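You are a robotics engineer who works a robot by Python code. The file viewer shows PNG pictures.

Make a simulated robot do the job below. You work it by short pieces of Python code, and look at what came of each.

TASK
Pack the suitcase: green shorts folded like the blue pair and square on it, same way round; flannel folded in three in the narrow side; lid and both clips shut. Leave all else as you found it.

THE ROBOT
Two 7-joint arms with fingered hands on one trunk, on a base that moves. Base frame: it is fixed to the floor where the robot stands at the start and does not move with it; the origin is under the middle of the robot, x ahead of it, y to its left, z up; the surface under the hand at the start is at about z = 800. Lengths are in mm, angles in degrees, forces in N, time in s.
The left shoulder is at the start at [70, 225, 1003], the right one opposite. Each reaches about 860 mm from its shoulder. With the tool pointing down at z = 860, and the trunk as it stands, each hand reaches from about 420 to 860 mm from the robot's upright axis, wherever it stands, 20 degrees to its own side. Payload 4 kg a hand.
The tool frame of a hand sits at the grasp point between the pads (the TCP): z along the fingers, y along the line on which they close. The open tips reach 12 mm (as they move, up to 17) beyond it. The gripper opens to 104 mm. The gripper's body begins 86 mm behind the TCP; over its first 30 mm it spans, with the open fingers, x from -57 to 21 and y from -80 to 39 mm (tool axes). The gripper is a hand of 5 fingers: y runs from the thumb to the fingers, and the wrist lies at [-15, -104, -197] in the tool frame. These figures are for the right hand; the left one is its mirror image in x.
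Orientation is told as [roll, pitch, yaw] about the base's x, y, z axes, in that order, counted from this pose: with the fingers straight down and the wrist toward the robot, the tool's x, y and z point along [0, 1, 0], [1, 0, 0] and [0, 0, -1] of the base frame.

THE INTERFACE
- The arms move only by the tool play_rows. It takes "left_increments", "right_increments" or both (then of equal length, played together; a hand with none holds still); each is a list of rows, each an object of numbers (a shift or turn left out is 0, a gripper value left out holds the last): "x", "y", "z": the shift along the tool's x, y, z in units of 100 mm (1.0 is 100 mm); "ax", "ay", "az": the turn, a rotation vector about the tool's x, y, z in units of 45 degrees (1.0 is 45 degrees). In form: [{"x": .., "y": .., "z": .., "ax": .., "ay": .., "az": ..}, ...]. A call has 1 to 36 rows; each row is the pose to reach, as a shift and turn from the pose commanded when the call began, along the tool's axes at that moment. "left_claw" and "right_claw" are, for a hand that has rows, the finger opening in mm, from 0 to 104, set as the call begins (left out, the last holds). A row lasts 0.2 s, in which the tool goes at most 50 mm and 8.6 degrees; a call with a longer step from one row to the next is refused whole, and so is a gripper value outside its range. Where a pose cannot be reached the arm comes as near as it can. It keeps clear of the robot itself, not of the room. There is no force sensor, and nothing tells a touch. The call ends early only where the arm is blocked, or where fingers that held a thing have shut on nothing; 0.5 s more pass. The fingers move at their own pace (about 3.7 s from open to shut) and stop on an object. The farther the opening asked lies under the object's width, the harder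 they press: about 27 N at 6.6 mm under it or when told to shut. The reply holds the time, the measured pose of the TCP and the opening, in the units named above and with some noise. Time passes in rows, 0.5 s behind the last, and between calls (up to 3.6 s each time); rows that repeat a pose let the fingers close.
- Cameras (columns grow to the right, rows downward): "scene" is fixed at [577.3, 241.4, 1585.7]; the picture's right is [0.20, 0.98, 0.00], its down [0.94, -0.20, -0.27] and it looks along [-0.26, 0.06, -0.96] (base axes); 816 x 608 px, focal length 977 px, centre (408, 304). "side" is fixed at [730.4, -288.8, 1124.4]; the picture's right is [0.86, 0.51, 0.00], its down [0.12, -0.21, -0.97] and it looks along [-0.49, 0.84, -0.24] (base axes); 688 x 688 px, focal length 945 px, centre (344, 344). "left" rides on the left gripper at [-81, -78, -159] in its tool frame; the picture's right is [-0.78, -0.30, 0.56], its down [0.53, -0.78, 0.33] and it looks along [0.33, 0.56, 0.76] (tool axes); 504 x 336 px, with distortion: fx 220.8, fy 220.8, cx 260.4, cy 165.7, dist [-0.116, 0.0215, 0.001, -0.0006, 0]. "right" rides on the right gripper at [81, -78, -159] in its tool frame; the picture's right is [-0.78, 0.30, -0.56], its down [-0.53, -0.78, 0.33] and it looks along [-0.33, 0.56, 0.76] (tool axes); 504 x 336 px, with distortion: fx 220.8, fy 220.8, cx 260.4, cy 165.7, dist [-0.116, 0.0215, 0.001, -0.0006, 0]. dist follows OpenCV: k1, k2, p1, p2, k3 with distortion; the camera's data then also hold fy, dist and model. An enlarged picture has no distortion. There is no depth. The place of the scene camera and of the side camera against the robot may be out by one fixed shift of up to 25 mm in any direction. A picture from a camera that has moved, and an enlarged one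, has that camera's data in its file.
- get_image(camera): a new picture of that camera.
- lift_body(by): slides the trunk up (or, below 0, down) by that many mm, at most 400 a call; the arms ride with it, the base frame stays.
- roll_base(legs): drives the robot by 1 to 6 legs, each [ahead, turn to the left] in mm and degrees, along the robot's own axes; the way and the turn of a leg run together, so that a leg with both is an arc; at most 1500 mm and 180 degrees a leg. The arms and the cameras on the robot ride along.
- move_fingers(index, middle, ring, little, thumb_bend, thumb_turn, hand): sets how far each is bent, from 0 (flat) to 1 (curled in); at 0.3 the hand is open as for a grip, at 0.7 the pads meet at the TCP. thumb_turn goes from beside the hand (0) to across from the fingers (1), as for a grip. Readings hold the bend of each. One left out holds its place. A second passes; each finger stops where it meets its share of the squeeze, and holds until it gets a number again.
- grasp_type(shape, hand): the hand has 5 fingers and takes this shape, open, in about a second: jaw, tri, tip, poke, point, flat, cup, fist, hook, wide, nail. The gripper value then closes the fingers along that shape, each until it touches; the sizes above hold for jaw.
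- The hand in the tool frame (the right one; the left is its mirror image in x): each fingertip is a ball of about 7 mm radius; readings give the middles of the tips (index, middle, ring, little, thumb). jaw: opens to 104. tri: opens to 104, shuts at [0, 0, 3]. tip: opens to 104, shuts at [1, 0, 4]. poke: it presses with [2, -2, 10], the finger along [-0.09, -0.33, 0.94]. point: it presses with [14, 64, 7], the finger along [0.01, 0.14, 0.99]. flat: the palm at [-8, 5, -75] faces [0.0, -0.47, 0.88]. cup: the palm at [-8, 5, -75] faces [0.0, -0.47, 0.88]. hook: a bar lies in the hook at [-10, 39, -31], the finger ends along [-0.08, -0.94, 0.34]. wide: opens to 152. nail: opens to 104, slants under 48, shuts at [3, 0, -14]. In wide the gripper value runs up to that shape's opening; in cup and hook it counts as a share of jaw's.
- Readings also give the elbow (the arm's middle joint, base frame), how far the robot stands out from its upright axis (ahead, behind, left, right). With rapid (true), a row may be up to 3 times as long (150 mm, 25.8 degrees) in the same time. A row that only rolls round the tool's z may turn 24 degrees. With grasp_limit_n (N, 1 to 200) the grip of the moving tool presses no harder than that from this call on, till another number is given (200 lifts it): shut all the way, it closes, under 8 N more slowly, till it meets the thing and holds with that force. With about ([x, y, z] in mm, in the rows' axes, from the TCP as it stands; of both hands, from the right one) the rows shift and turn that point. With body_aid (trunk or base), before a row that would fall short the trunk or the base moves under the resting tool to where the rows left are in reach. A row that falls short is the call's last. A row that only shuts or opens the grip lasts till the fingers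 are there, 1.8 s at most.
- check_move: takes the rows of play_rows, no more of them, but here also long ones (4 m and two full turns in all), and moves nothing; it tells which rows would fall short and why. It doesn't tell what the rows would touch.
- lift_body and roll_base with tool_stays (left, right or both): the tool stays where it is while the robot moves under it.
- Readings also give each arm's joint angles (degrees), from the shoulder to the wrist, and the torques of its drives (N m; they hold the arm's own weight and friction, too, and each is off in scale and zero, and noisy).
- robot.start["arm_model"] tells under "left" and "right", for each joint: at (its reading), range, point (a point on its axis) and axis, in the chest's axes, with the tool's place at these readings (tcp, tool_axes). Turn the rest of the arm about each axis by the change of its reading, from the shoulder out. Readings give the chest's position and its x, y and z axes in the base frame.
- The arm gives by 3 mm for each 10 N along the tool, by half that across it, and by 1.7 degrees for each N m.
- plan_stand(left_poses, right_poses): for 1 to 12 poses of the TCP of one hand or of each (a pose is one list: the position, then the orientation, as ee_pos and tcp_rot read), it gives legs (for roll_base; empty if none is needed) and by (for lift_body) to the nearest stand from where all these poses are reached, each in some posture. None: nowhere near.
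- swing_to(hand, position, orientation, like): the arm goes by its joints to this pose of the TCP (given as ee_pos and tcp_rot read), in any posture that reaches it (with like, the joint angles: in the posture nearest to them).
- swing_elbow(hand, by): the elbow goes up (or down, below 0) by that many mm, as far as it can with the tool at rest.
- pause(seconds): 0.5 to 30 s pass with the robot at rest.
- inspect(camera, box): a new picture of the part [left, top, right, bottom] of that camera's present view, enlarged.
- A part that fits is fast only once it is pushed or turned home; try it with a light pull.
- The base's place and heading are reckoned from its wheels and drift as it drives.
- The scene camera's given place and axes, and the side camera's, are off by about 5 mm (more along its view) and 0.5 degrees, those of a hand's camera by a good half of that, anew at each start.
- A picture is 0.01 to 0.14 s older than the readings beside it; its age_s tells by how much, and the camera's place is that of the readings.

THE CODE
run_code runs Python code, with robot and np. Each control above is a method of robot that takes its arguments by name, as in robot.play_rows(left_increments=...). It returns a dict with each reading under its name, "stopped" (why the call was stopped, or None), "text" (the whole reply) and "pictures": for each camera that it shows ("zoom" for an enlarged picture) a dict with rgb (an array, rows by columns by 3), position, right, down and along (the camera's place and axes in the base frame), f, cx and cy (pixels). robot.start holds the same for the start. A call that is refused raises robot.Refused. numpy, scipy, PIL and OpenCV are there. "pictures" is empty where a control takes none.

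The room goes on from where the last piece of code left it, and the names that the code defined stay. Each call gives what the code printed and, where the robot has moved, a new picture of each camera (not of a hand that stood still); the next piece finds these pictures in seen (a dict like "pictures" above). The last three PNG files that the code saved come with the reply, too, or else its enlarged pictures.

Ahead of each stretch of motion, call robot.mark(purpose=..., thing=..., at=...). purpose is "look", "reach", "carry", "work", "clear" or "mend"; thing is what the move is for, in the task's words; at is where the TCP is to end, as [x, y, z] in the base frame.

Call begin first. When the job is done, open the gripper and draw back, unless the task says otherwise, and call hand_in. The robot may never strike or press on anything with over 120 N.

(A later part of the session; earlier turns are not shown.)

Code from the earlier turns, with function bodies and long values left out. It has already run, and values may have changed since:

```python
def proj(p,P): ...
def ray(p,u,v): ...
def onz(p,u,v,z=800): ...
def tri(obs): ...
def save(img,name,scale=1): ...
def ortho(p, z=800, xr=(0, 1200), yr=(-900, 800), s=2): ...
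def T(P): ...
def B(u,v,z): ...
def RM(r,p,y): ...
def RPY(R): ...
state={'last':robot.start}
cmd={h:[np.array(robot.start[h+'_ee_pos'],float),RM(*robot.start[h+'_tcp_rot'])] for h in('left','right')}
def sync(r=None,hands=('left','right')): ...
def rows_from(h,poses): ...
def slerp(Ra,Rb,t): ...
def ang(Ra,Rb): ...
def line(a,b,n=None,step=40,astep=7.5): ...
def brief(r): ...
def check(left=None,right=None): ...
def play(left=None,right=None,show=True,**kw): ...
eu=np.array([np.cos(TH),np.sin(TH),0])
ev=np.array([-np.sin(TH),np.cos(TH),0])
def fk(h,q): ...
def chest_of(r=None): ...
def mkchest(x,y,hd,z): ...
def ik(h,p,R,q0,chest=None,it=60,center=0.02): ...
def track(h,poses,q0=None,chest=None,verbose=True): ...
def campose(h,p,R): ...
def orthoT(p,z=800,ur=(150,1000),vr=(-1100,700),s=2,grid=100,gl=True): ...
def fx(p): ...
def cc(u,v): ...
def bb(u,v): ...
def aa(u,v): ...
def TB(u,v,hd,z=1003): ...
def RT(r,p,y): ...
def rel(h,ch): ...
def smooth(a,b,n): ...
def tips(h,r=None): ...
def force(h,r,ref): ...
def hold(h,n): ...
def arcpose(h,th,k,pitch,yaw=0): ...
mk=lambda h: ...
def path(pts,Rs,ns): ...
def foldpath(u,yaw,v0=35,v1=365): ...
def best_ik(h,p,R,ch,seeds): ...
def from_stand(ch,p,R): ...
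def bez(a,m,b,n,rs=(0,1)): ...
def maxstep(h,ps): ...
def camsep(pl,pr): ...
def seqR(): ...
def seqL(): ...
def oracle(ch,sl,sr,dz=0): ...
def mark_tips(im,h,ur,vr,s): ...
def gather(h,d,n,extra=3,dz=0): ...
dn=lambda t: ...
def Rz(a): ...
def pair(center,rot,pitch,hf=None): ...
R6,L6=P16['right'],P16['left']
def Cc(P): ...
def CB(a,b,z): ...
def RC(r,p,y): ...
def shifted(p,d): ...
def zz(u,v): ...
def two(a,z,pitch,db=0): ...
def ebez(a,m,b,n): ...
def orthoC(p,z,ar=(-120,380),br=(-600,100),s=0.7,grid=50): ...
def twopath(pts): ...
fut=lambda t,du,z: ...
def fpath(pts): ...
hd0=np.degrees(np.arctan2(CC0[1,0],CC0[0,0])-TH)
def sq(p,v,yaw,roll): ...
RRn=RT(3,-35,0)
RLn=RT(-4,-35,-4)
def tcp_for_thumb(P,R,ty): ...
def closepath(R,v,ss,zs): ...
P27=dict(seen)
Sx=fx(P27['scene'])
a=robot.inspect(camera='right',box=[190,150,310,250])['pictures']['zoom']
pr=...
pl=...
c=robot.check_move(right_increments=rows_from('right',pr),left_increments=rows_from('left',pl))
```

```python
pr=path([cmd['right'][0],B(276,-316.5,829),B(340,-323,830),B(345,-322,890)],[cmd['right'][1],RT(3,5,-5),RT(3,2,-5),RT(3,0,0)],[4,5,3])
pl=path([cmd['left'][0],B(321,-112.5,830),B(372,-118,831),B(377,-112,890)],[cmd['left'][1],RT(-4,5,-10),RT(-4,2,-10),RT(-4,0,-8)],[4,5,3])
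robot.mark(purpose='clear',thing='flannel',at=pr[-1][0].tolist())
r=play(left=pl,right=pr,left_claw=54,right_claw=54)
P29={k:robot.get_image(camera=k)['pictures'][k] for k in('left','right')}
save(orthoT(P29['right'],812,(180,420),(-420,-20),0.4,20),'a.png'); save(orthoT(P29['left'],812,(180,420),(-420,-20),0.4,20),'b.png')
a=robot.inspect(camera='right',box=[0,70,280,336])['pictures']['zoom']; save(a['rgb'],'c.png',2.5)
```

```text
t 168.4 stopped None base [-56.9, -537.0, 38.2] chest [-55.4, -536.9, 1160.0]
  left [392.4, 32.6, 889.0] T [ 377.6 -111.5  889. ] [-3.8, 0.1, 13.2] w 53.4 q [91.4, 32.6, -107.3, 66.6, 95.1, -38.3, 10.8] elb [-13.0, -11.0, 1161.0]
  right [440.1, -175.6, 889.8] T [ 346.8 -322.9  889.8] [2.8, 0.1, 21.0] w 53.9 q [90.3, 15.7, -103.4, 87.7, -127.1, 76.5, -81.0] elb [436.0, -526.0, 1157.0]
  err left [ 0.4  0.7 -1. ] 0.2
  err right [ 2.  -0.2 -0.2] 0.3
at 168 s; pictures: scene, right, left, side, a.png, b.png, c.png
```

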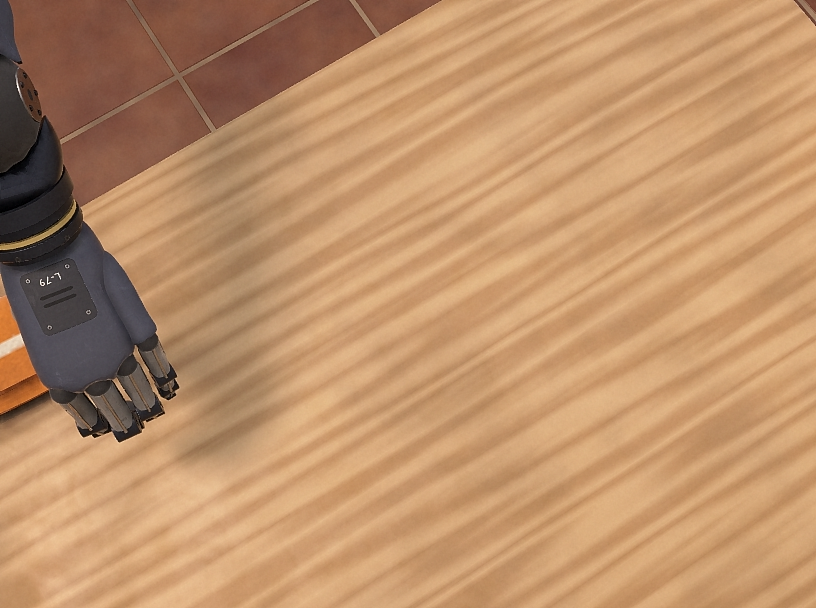

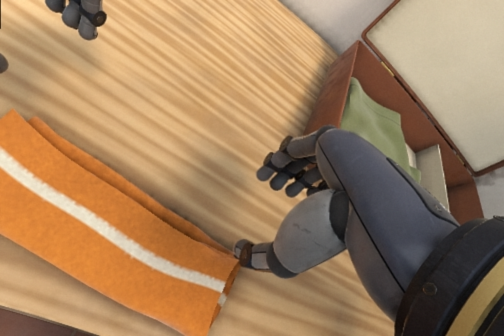

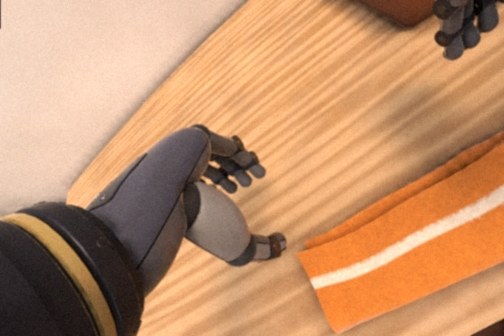

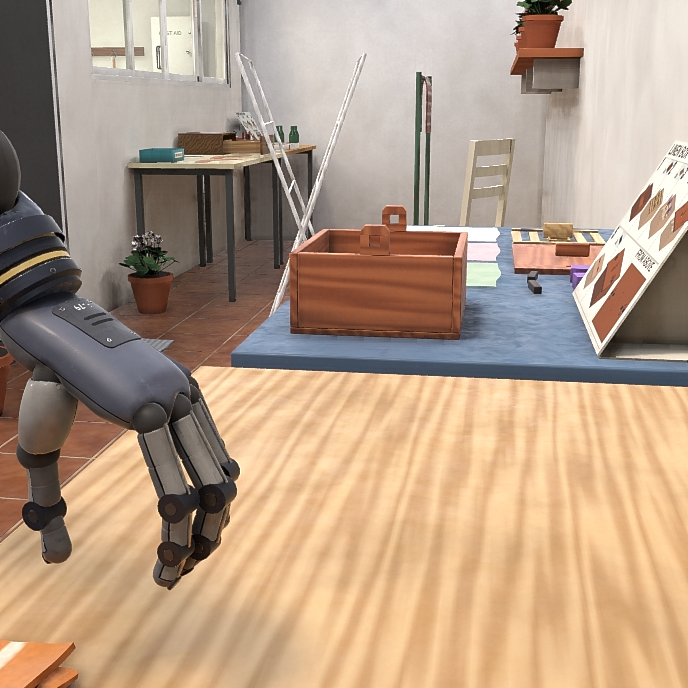

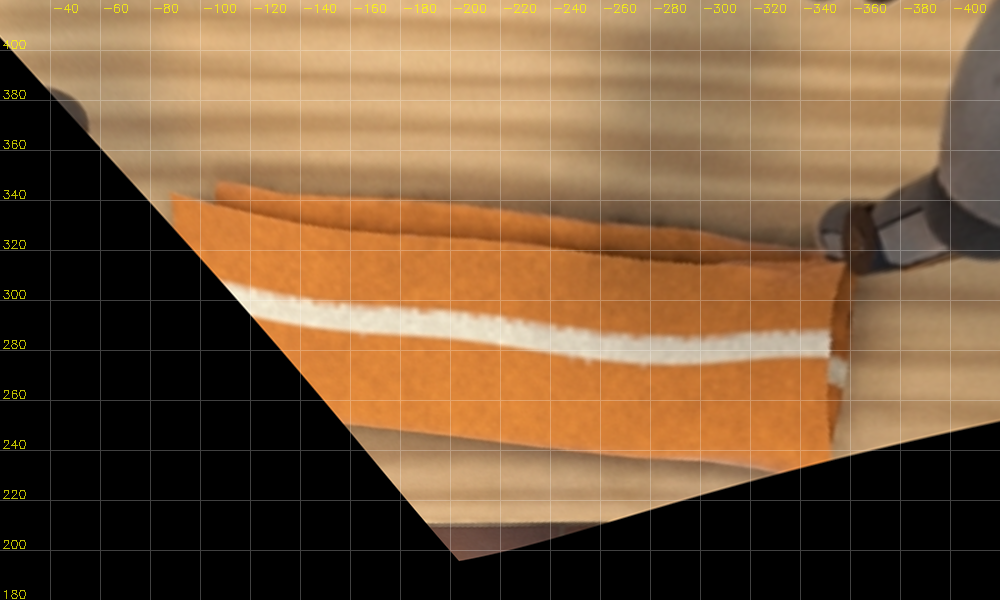

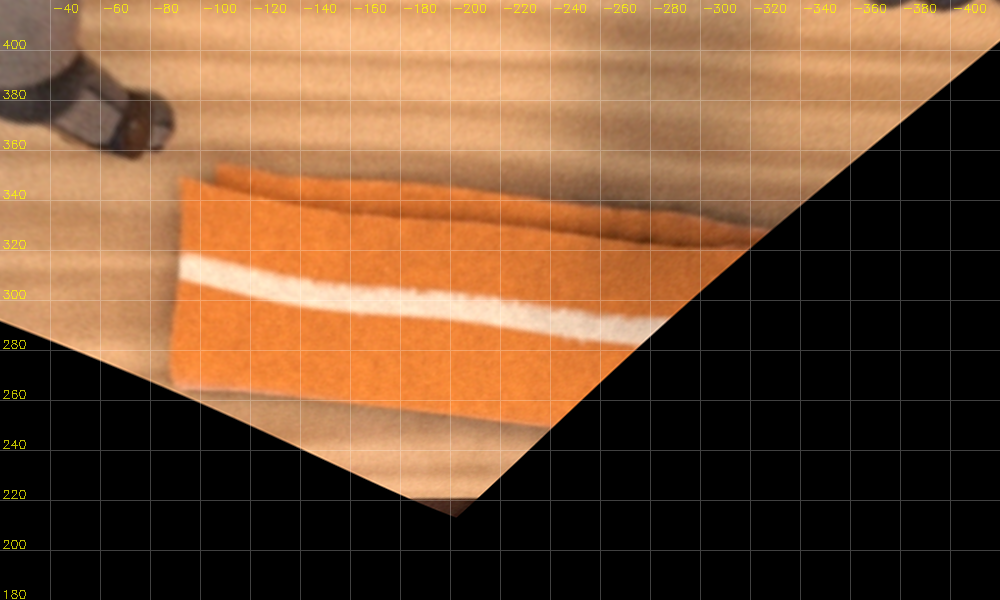

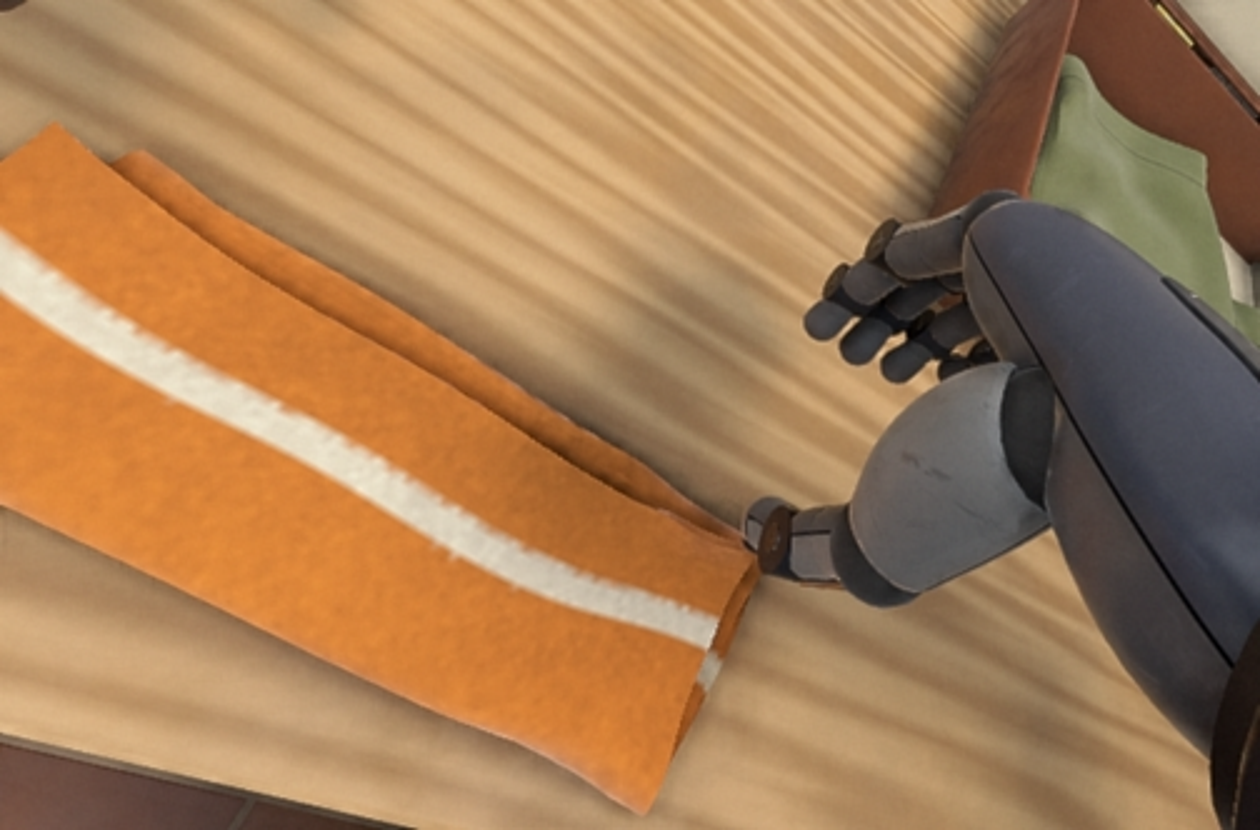

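```python
cc0,CC0=chest_of(); u0,v0,_=T(cc0)
def st(fw): return TB(u0+fw*np.cos(np.radians(hd0)),v0+fw*np.sin(np.radians(hd0)),hd0,1160)
for fw in(0,80,150):
    ch=st(fw)
    parkL=[(ch[0]+ch[1]@np.array([480,400,-130]),ch[1]@RM(0,0,0))]*4
    a=[(B(300,-112,870),RT(2,4,84)),(B(300,-112,813),RT(2,4,84)),(B(290,-200,1000),RT(2,0,60)),(B(280,-400,1180),RT(2,0,17))]
    b=[(B(278,-340,870),RT(2,-4,84)),(B(278,-340,813),RT(2,-4,84)),(B(285,-300,1000),RT(2,0,60)),(B(280,-400,1180),RT(2,0,17))]
    print(fw,'left end:',oracle(ch,parkL,a)); print(fw,'right end:',oracle(ch,parkL,b))
for s in((80,-490,-16),(60,-450,-12),(90,-520,-20)):
    ch=TB(*s,1160); seq=[(CB(20,-445,1180),RC(2,0,0)),(CB(10,-445,1040),RC(2,0,0)),(CB(250,-445,826),RC(2,0,0))]
    print(s,oracle(ch,None,seq))
    q=state['last']['right_joint angles']
    for p in seq:
        q,ep,e_a,el,mg=ik('right',*p,q,ch); print('   ',q,round(ep,1),T(el))
```

```text
0 left end: right hand would fall short: row 1, 2, 3 (row 1: joint 7 at its end ; short by 43.0 mm and 16.0 
0 right end: right hand would fall short: row 1, 2, 3 (row 1: joint 7 at its end ; short by 7.0 mm and 8.0 
80 left end: right hand would fall short: row 1, 2 (row 1: joint 7 at its end ; short by 13.0 mm and 5.0 
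80 right end: every row is in reach
150 left end: every row is in reach
150 right end: every row is in reach
(80, -490, -16) every row is in reach
    [ 117.9   59.9  -85.9  103.9  -89.6   82.7 -143.1] 0.0 [  163.7 -1034.9  1246.8]
    [ 101.6   68.2  -89.1  117.7 -104.    69.2 -136.2] 0.0 [  135.3 -1051.2  1188.6]
    [  79.1   26.1  -96.    47.   -98.5   39.1 -162.7] 0.0 [ 337.8 -930.4 1100.4]
(60, -450, -12) right hand would fall short: row 3 (row 3: joint 7 at its end ; short by 12.0 mm and 0.0 
    [ 117.4   65.6  -85.8   98.9  -90.3   83.6 -150.4] 0.0 [ 154.4 -999.  1232.5]
    [  99.9   74.8  -87.4  112.4 -101.8   68.2 -144.7] 0.0 [  118.  -1012.8  1179.1]
    [  77.    28.3  -90.1   36.2  -91.6   40.  -171. ] 4.1 [ 338.5 -881.6 1092.6]
(90, -520, -20) every row is in reach
    [ 118.    53.1  -86.   105.3  -89.2   81.3 -138.2] 0.0 [  169.5 -1056.6  1261.8]
    [ 103.    60.3  -90.8  119.2 -105.3   69.3 -130.1] 0.0 [  149.5 -1075.9  1200.4]
    [  80.1   19.9  -98.6   48.5 -101.3   39.2 -156.8] 0.0 [ 339.7 -950.2 1102.9]
at 168 s; pictures: scene, side
```

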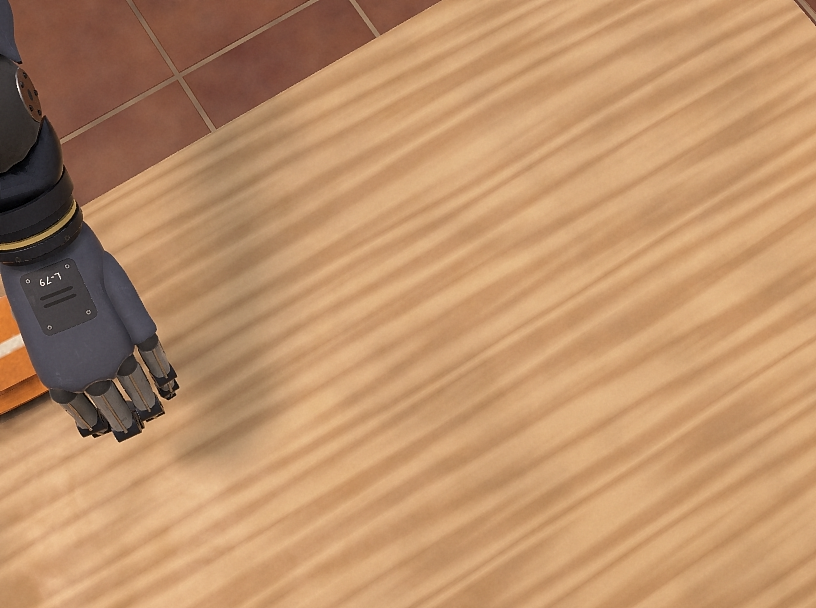

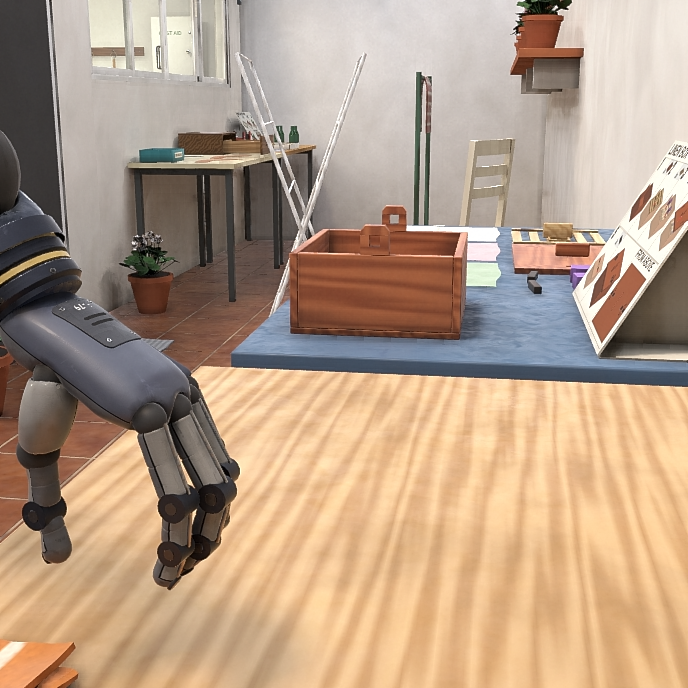

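```python
d=ray(R6,470,149); print('right wall by room corner',T(R6['position']+d*(955-R6['position']@eu)/(d@eu)))
chp=st(155); tr=from_stand(chp,B(300,-110,875),RT(2,4,84)); tl=(cc0+CC0@np.array([500,400,-130.]),CC0@RM(0,0,0))
n=14; pr=smooth(cmd['right'],tr,n); pl=smooth(cmd['left'],tl,10); pl+= [pl[-1]]*(n-10)
print(maxstep('right',pr),maxstep('left',pl),camsep(pl,pr),T(tl[0]))
c=robot.check_move(right_increments=rows_from('right',pr),left_increments=rows_from('left',pl)); print(c['text'][:200])
if 'short' not in c['text']:
    robot.mark(purpose='reach',thing='flannel',at=B(300,-110,813).tolist())
    r=play(left=pl,right=pr,left_claw=80,right_claw=60,show=False)
    r=robot.roll_base(legs=[[153,0]]); sync(r); brief(r); print(T(r['chest position'])); print(tips('right'))
    P30={k:robot.get_image(camera=k)['pictures'][k] for k in('left','right')}
    im=orthoT(P30['right'],810,(180,420),(-320,0),0.35,20); mark_tips(im,'right',(180,420),(-320,0),0.35); save(im,'a.png')
```

```text
right wall by room corner [  955.  -1105.2  1311.8]
(np.float64(22.8), np.float64(7.5)) (np.float64(41.8), np.float64(3.1)) 86.9 [ 115.4   48.2 1030. ]
every row is in reach
left fingertips at the last pose, as now bent (base frame): [[122.0, 104.0, 1025.0], [111.0, 117.0, 1025.0], [101.0, 131.0, 1029.0], [93.0, 143.0, 1041.0], [64.0, 66.0, 1026.0]]

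t 173.4 stopped None base [63.8, -442.2, 38.1] chest [65.8, -441.3, 1160.3]
  left [213.1, 182.0, 1028.4] T [ 264.5   92.6 1028.4] [-0.2, 0.1, 38.3] w 78.9 q [117.5, 83.8, -107.1, 113.8, 77.6, -66.3, 33.0] elb [-180.0, 66.0, 1180.0]
  right [320.3, 4.7, 873.2] T [ 300.3 -111.4  873.2] [2.3, 4.0, 105.3] w 59.2 q [87.3, -1.6, -101.6, 79.9, -99.4, 45.9, -160.2] elb [500.0, -351.0, 1141.0]
[ -98.2 -435.2 1160.3]
[[ 297.9  -74.1  866.8]
 [ 314.8  -76.1  866.5]
 [ 332.1  -77.9  869.8]
 [ 348.3  -76.   880.9]
 [ 296.  -149.1  873.2]]
at 173 s; pictures: scene, right, left, side, a.png
```

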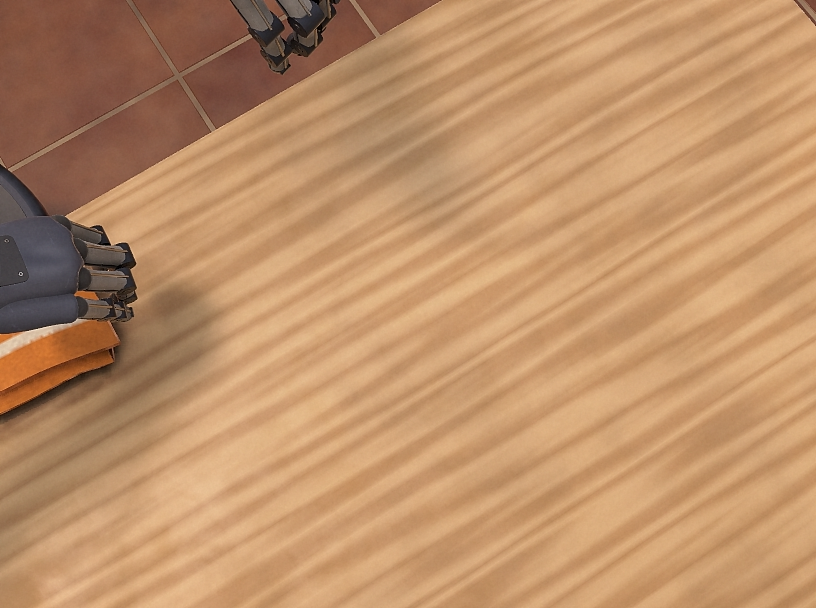

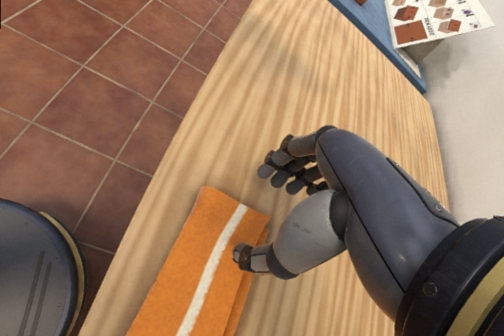

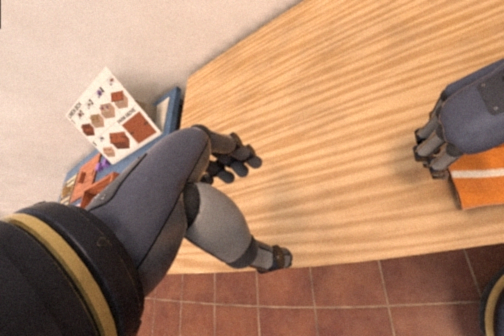

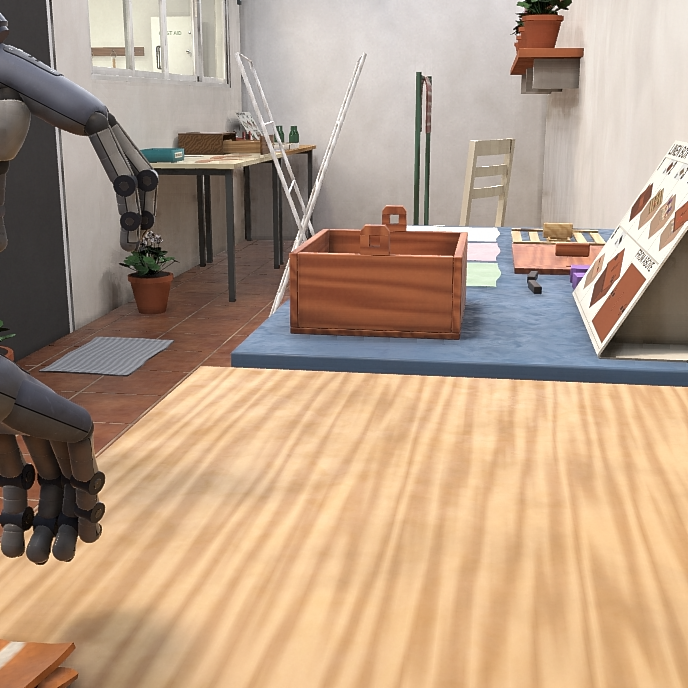

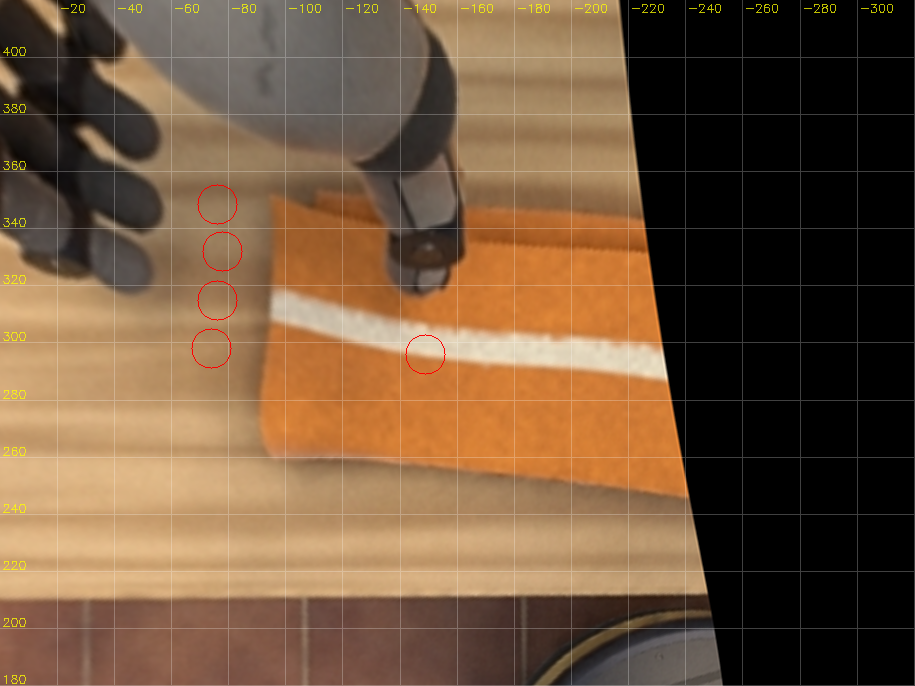

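```python
tr=(B(303,-120,813.5),RT(2,6,85))
r=play(right=smooth(cmd['right'],tr,4),show=False); print(tips('right')[:,2])
robot.mark(purpose='work',thing='flannel',at=B(301,-143,814).tolist())
r=play(right=gather('right',22,10,2),right_claw=0); print(tips('right'))
a=robot.inspect(camera='right',box=[170,140,330,300]); b=robot.inspect(camera='left',box=[400,110,504,230]); c=robot.inspect(camera='scene',box=[0,230,160,430])
```

```text
[807.5 807.5 810.9 822.  815.8]
t 177.4 stopped None base [63.8, -442.2, 38.1] chest [64.5, -442.6, 1160.3]
  left [211.7, 180.9, 1029.4] T [ 262.8   92.1 1029.4] [-0.1, 0.0, 38.3] w 78.9 q [117.5, 83.8, -107.1, 113.8, 77.6, -66.3, 33.0] elb [-180.0, 66.0, 1180.0]
  right [330.5, -23.0, 816.9] T [ 299.8 -141.   816.9] [1.7, 5.7, 106.3] w 2.6 q [77.7, 2.1, -99.3, 81.7, -108.5, 48.1, -162.4] elb [508.0, -372.0, 1087.0]
  err right [-1.5  0.4  3.4] 0.4
[[ 293.1 -135.9  812.7]
 [ 310.8 -138.3  811.4]
 [ 328.  -143.   815.6]
 [ 343.7 -141.9  828.1]
 [ 298.6 -161.6  814.8]]
at 178 s; pictures: scene, right, side, 228_zoom.png, 229_zoom.png, 230_zoom.png
```

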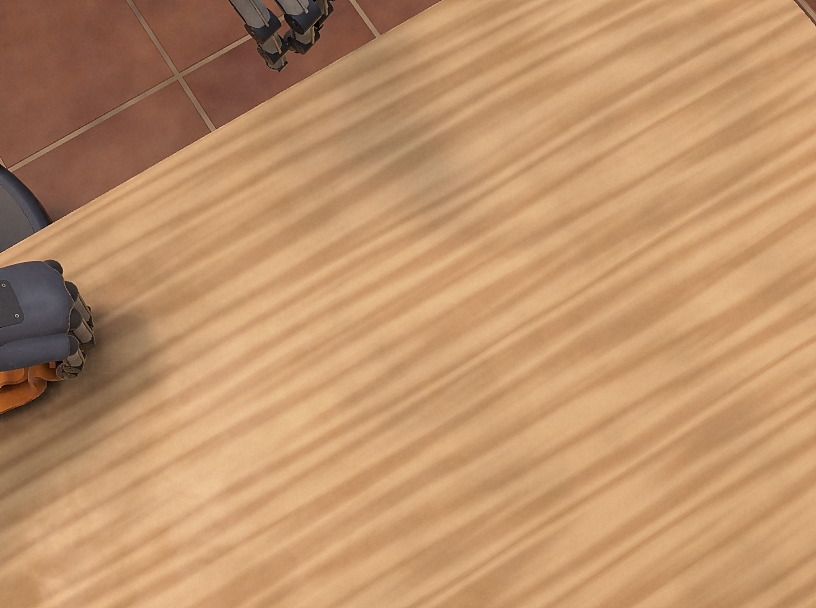

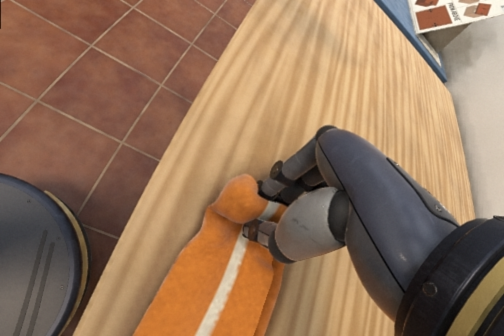

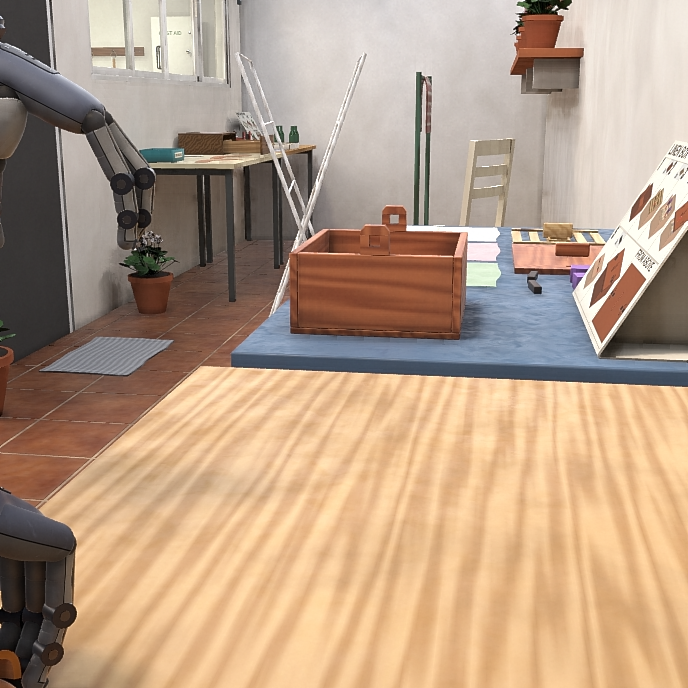

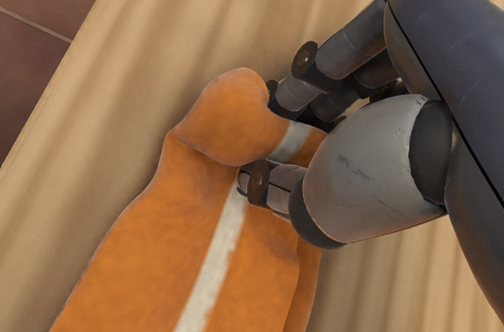

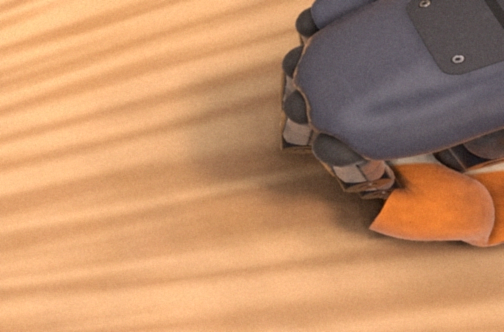

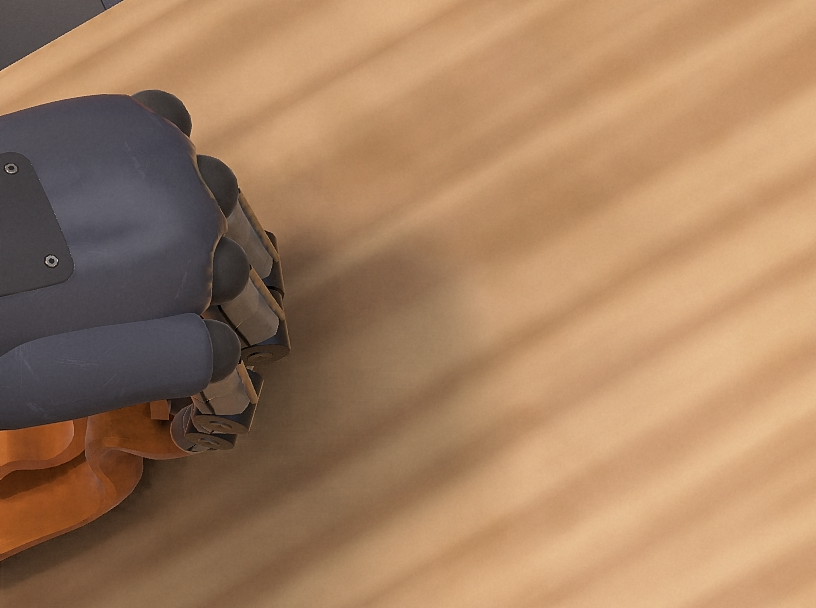

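```python
t=(B(310,-300,1075),RT(2,0,55))
pr=ebez(cmd['right'],B(296,-215,930),t,12); print(maxstep('right',pr))
c=robot.check_move(right_increments=rows_from('right',pr)); print(c['text'][:100])
if 'short' not in c['text']:
    robot.mark(purpose='carry',thing='flannel',at=CB(230,-445,826).tolist())
    r=play(right=pr)
    a=robot.inspect(camera='left',box=[384,0,504,200])['pictures']['zoom']; save(a['rgb'],'a.png',2)
    a=robot.inspect(camera='right',box=[130,150,330,336])['pictures']['zoom']; save(a['rgb'],'b.png',2)
```

```text
(np.float64(33.9), np.float64(3.4))
every row is in reach
right fingertips at the last pose, as now bent (base frame): [[391.0, -164.0, 
t 180.8 stopped None base [63.8, -442.2, 38.1] chest [64.8, -442.6, 1160.3]
  left [212.1, 180.9, 1029.5] T [ 263.2   92.  1029.5] [-0.1, 0.1, 38.3] w 78.9 q [117.5, 83.8, -107.1, 113.8, 77.6, -66.4, 32.9] elb [-180.0, 66.0, 1180.0]
  right [396.5, -169.6, 1076.0] T [ 308.3 -301.5 1076. ] [1.9, 0.1, 76.2] w 0.0 q [102.9, 31.1, -81.3, 121.6, -101.8, 74.4, -122.7] elb [577.0, -521.0, 1229.0]
  err right [-1. -2.  1.] 0.1
at 183 s; pictures: scene, right, side, a.png, b.png
```

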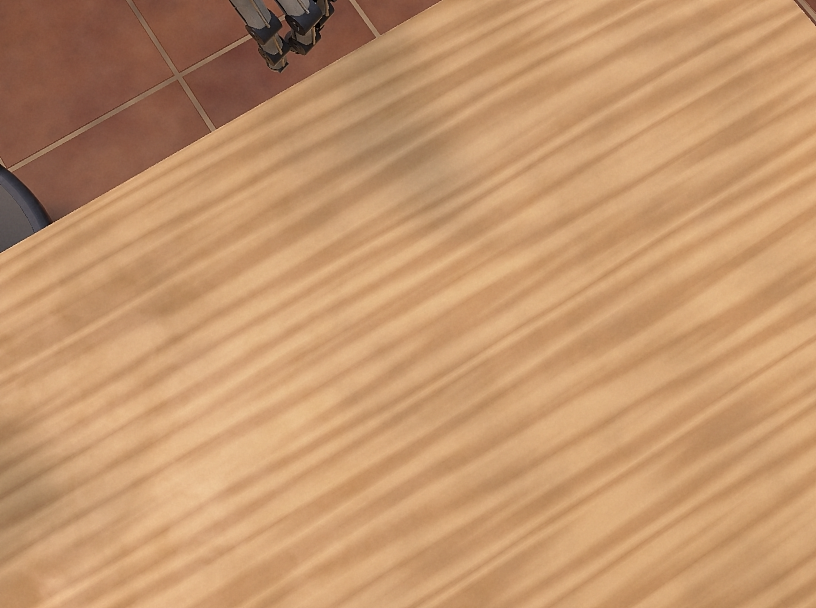

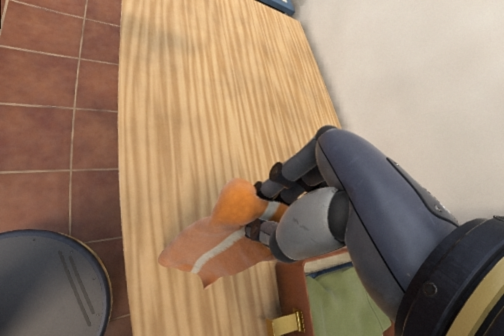

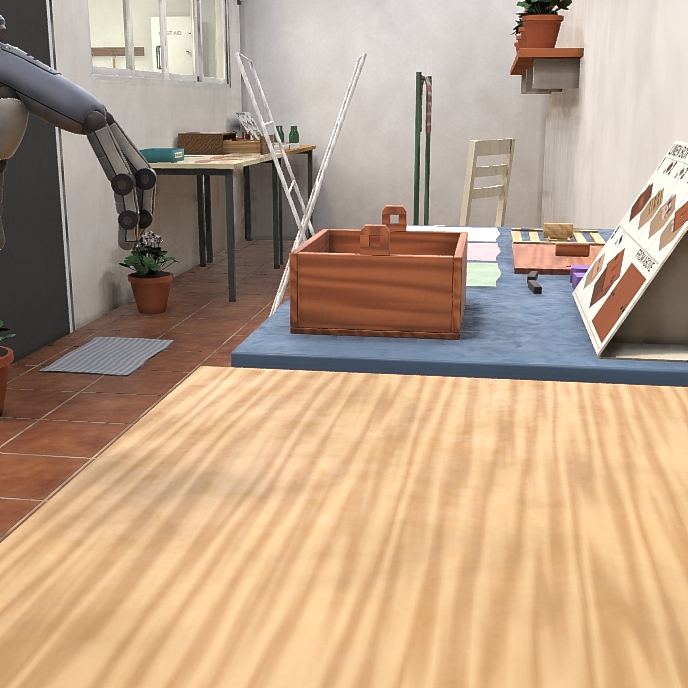

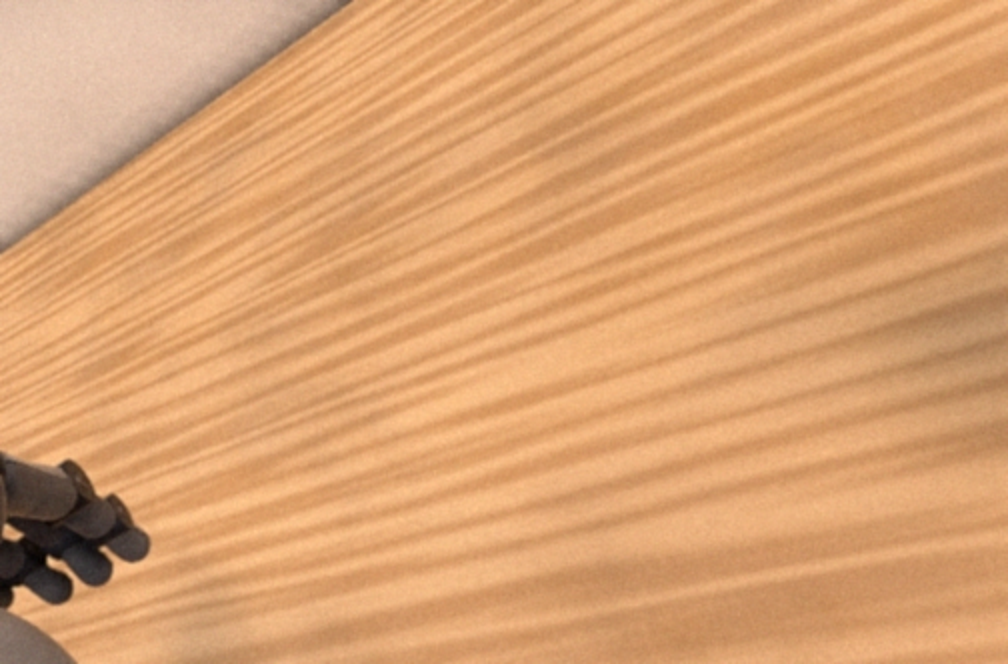

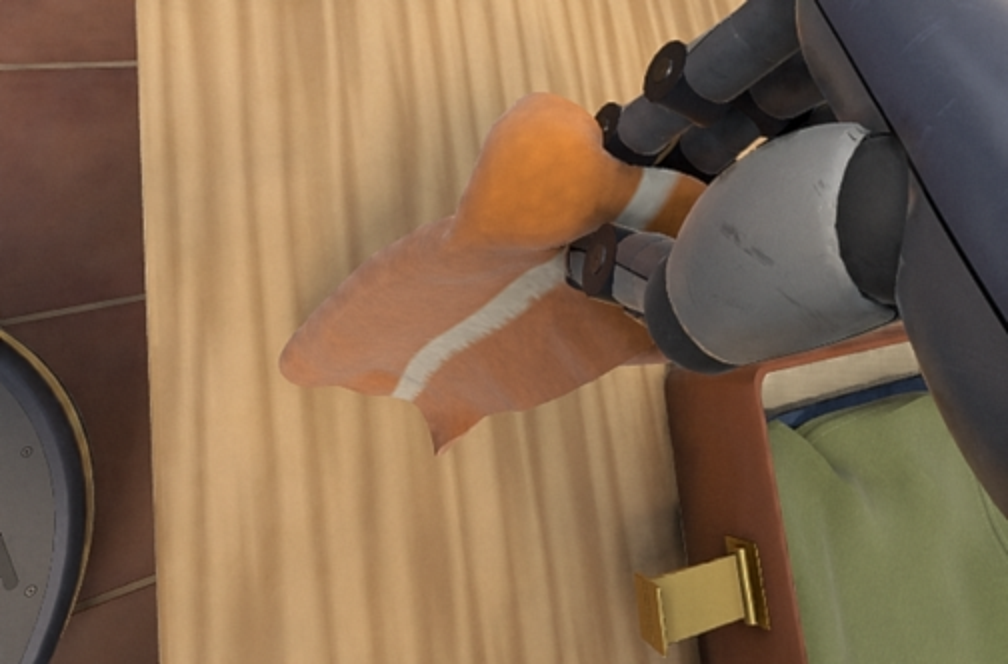

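```python
chf=TB(150,-430,-14,1160)
t=from_stand(chf,CB(25,-440,1145),RC(2,0,-3)); print(T(t[0]))
pr=ebez(cmd['right'],B(340,-400,1160),t,13); print(maxstep('right',pr)); q,_=track('right',pr)
x,R_,pts,_=fk('right',q); print('elbow at the new stand',T(chf[0]+chf[1]@pts[3]))
c=robot.check_move(right_increments=rows_from('right',pr)); print(c['text'][:100])
if 'short' not in c['text']:
    r=play(right=pr)
    c_,C_=chest_of(); el=C_.T@(np.array(r['right_elbow'])-c_); ew=T(chf[0]+chf[1]@el); print('elbow then',ew)
    if ew[1]>-1010:
        r=robot.roll_base(legs=[[252,-31]]); sync(r); brief(r); print(T(r['chest position']),T(r['right_elbow']))
```

```text
[ 451.4 -633.  1145. ]
(np.float64(40.2), np.float64(3.4))
right q [ 112.2   78.3  -79.8  114.3  -90.8   84.9 -146.9] worst [ 0.  0. 19.] elbow [ 517.5 -779.2 1196.2]
elbow at the new stand [ 162.3 -994.  1195.9]
every row is in reach
right fingertips at the last pose, as now bent (base frame): [[647.0, -421.0, 
t 186.9 stopped None base [63.8, -442.2, 38.1] chest [64.9, -442.5, 1159.9]
  left [212.1, 181.0, 1029.3] T [ 263.2   92.1 1029.3] [-0.1, 0.1, 38.3] w 78.9 q [117.5, 83.8, -107.1, 113.8, 77.7, -66.4, 32.9] elb [-180.0, 66.0, 1180.0]
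  right [648.9, -428.4, 1144.9] T [ 450.1 -634.1 1144.9] [2.2, -0.1, 42.7] w 0.0 q [106.1, 78.4, -72.7, 114.6, -91.3, 86.2, -146.9] elb [519.0, -779.0, 1189.0]
  err right [-0.9 -1.5 -0.1] 0.3
elbow then [ 163.2 -995.  1189.1]
t 189.7 stopped None base [291.8, -347.7, 7.2] chest [293.9, -344.4, 1159.9]
  left [742.0, 113.4, 1029.3] T [ 732.8 -162.6 1029.3] [-0.1, 0.0, 7.2] w 78.9 q [117.4, 83.8, -107.0, 113.8, 77.6, -66.4, 32.9] elb [347.0, 217.0, 1180.0]
  right [800.9, -633.6, 1145.8] T [ 517.6 -880.3 1145.8] [2.1, -0.2, 11.6] w 0.0 q [106.2, 78.4, -72.7, 114.6, -91.3, 86.3, -146.9] elb [510.0, -867.0, 1189.0]
[ 149.5 -427.4 1159.9] [ 162.  -992.8 1189. ]
at 190 s; pictures: scene, right, left, side
```

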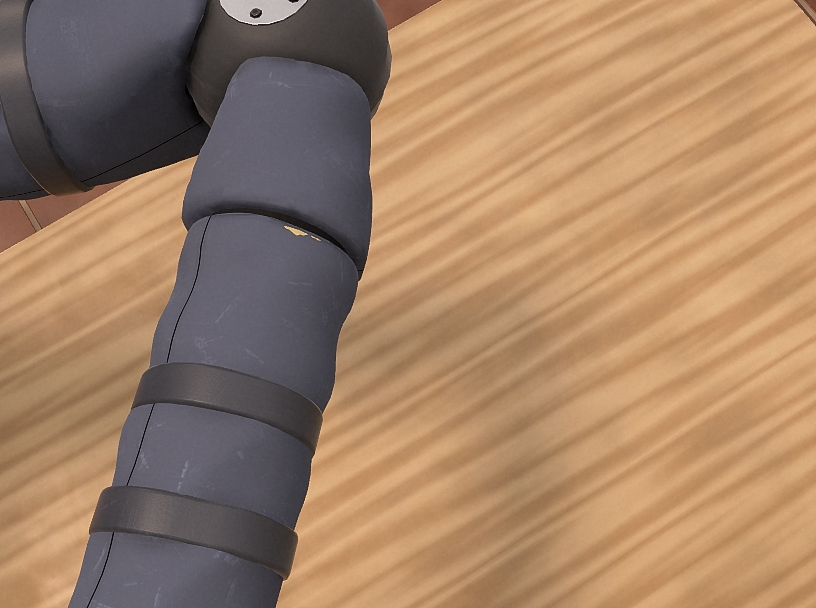

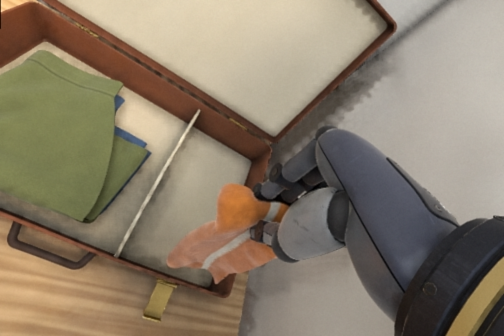

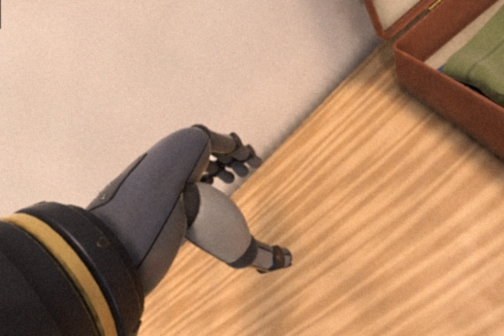

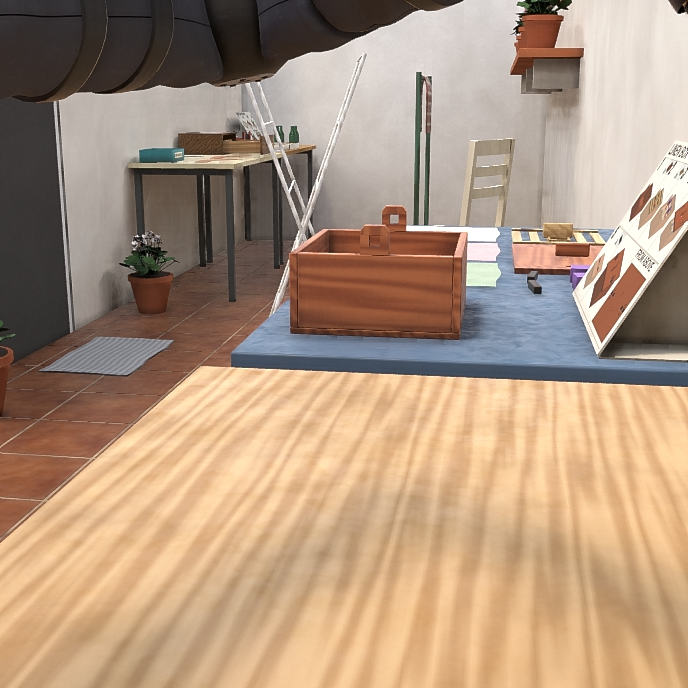

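```python
P31=dict(seen); Rn=P31['right']
save(orthoC(Rn,805,(-140,380),(-660,60),0.72),'a.png'); save(orthoC(Rn,900,(-140,380),(-660,60),0.72),'b.png')
print('hand',Cc(state['last']['right_ee_pos']))
for z in(930,945): print(z,Cc(onz(Rn,167,262,z)),Cc(onz(Rn,214,283,z)),Cc(onz(Rn,203,268,z)))
```

```text
hand [  20.8 -438.7 1145.8]
930 [ -31.4 -424.   930. ] [ -37.5 -508.   930. ] [ -21.4 -481.5  930. ]
945 [ -32.2 -421.4  945. ] [ -38.1 -502.1  945. ] [ -22.7 -476.7  945. ]
at 190 s; pictures: a.png, b.png
```

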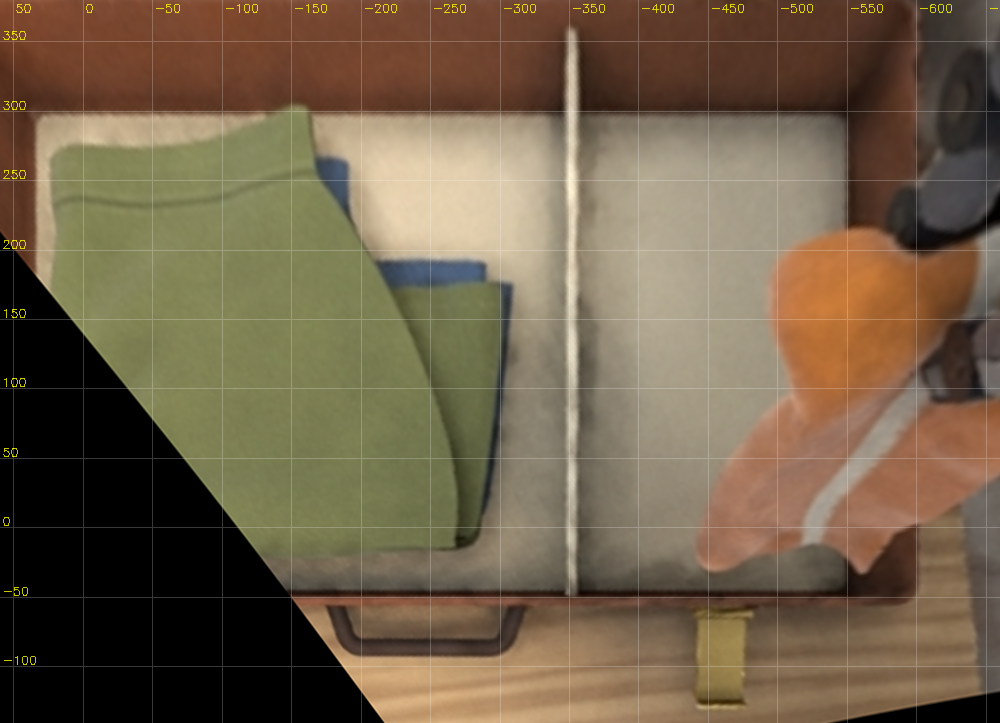

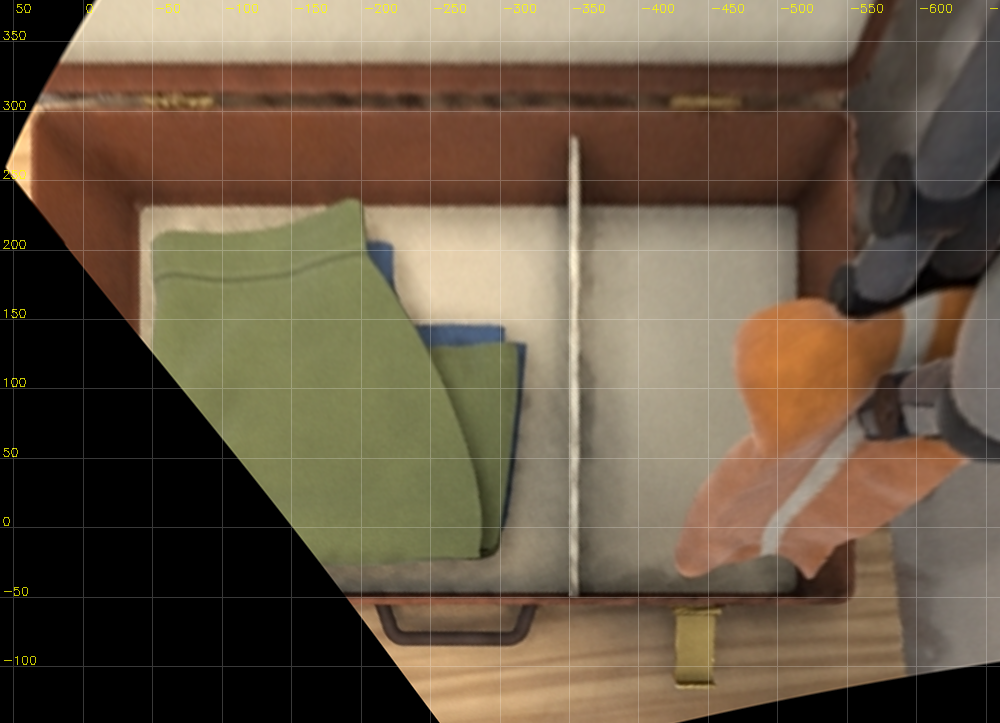

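```python
pr=path([cmd['right'][0],CB(48,-428,1085),CB(54,-428,1012),CB(88,-432,978),CB(170,-443,868),CB(206,-447,826)],[cmd['right'][1],RC(2,0,-2),RC(2,0,-2),RC(2,0,-2),RC(2,3,-2),RC(2,5,-2)],[3,3,2,6,4])
track('right',pr)
c=robot.check_move(right_increments=rows_from('right',pr)); print(c['text'][:100])
if 'short' not in c['text']:
    robot.mark(purpose='carry',thing='flannel',at=pr[-1][0].tolist())
    r=play(right=pr); print(T(r['right_elbow']))
    P32=robot.get_image(camera='right')['pictures']['right']
    save(orthoC(P32,815,(-60,380),(-620,-280),0.5),'a.png')
```

```text
right q [  78.8   50.9  -95.4   74.8 -105.2   44.1 -154.1] worst [ 0.   0.  17.9] elbow [ 637.7 -774.5 1114.9]
every row is in reach
right fingertips at the last pose, as now bent (base frame): [[982.0, -587.0, 
t 196.9 stopped None base [291.8, -347.7, 7.2] chest [294.1, -344.3, 1159.6]
  left [742.2, 113.4, 1029.2] T [ 733.  -162.7 1029.2] [-0.1, 0.0, 7.2] w 78.9 q [117.4, 83.8, -106.9, 113.8, 77.7, -66.4, 32.9] elb [347.0, 217.0, 1180.0]
  right [982.1, -593.4, 826.7] T [ 701.  -908.4  826.7] [2.2, 5.1, 12.9] w 0.0 q [75.7, 51.1, -90.2, 74.8, -106.8, 46.2, -155.1] elb [636.0, -775.0, 1105.0]
  err right [0.1 0.6 0.7] 0.2
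[ 312.7 -952.5 1105. ]
at 197 s; pictures: scene, right, side, a.png
```

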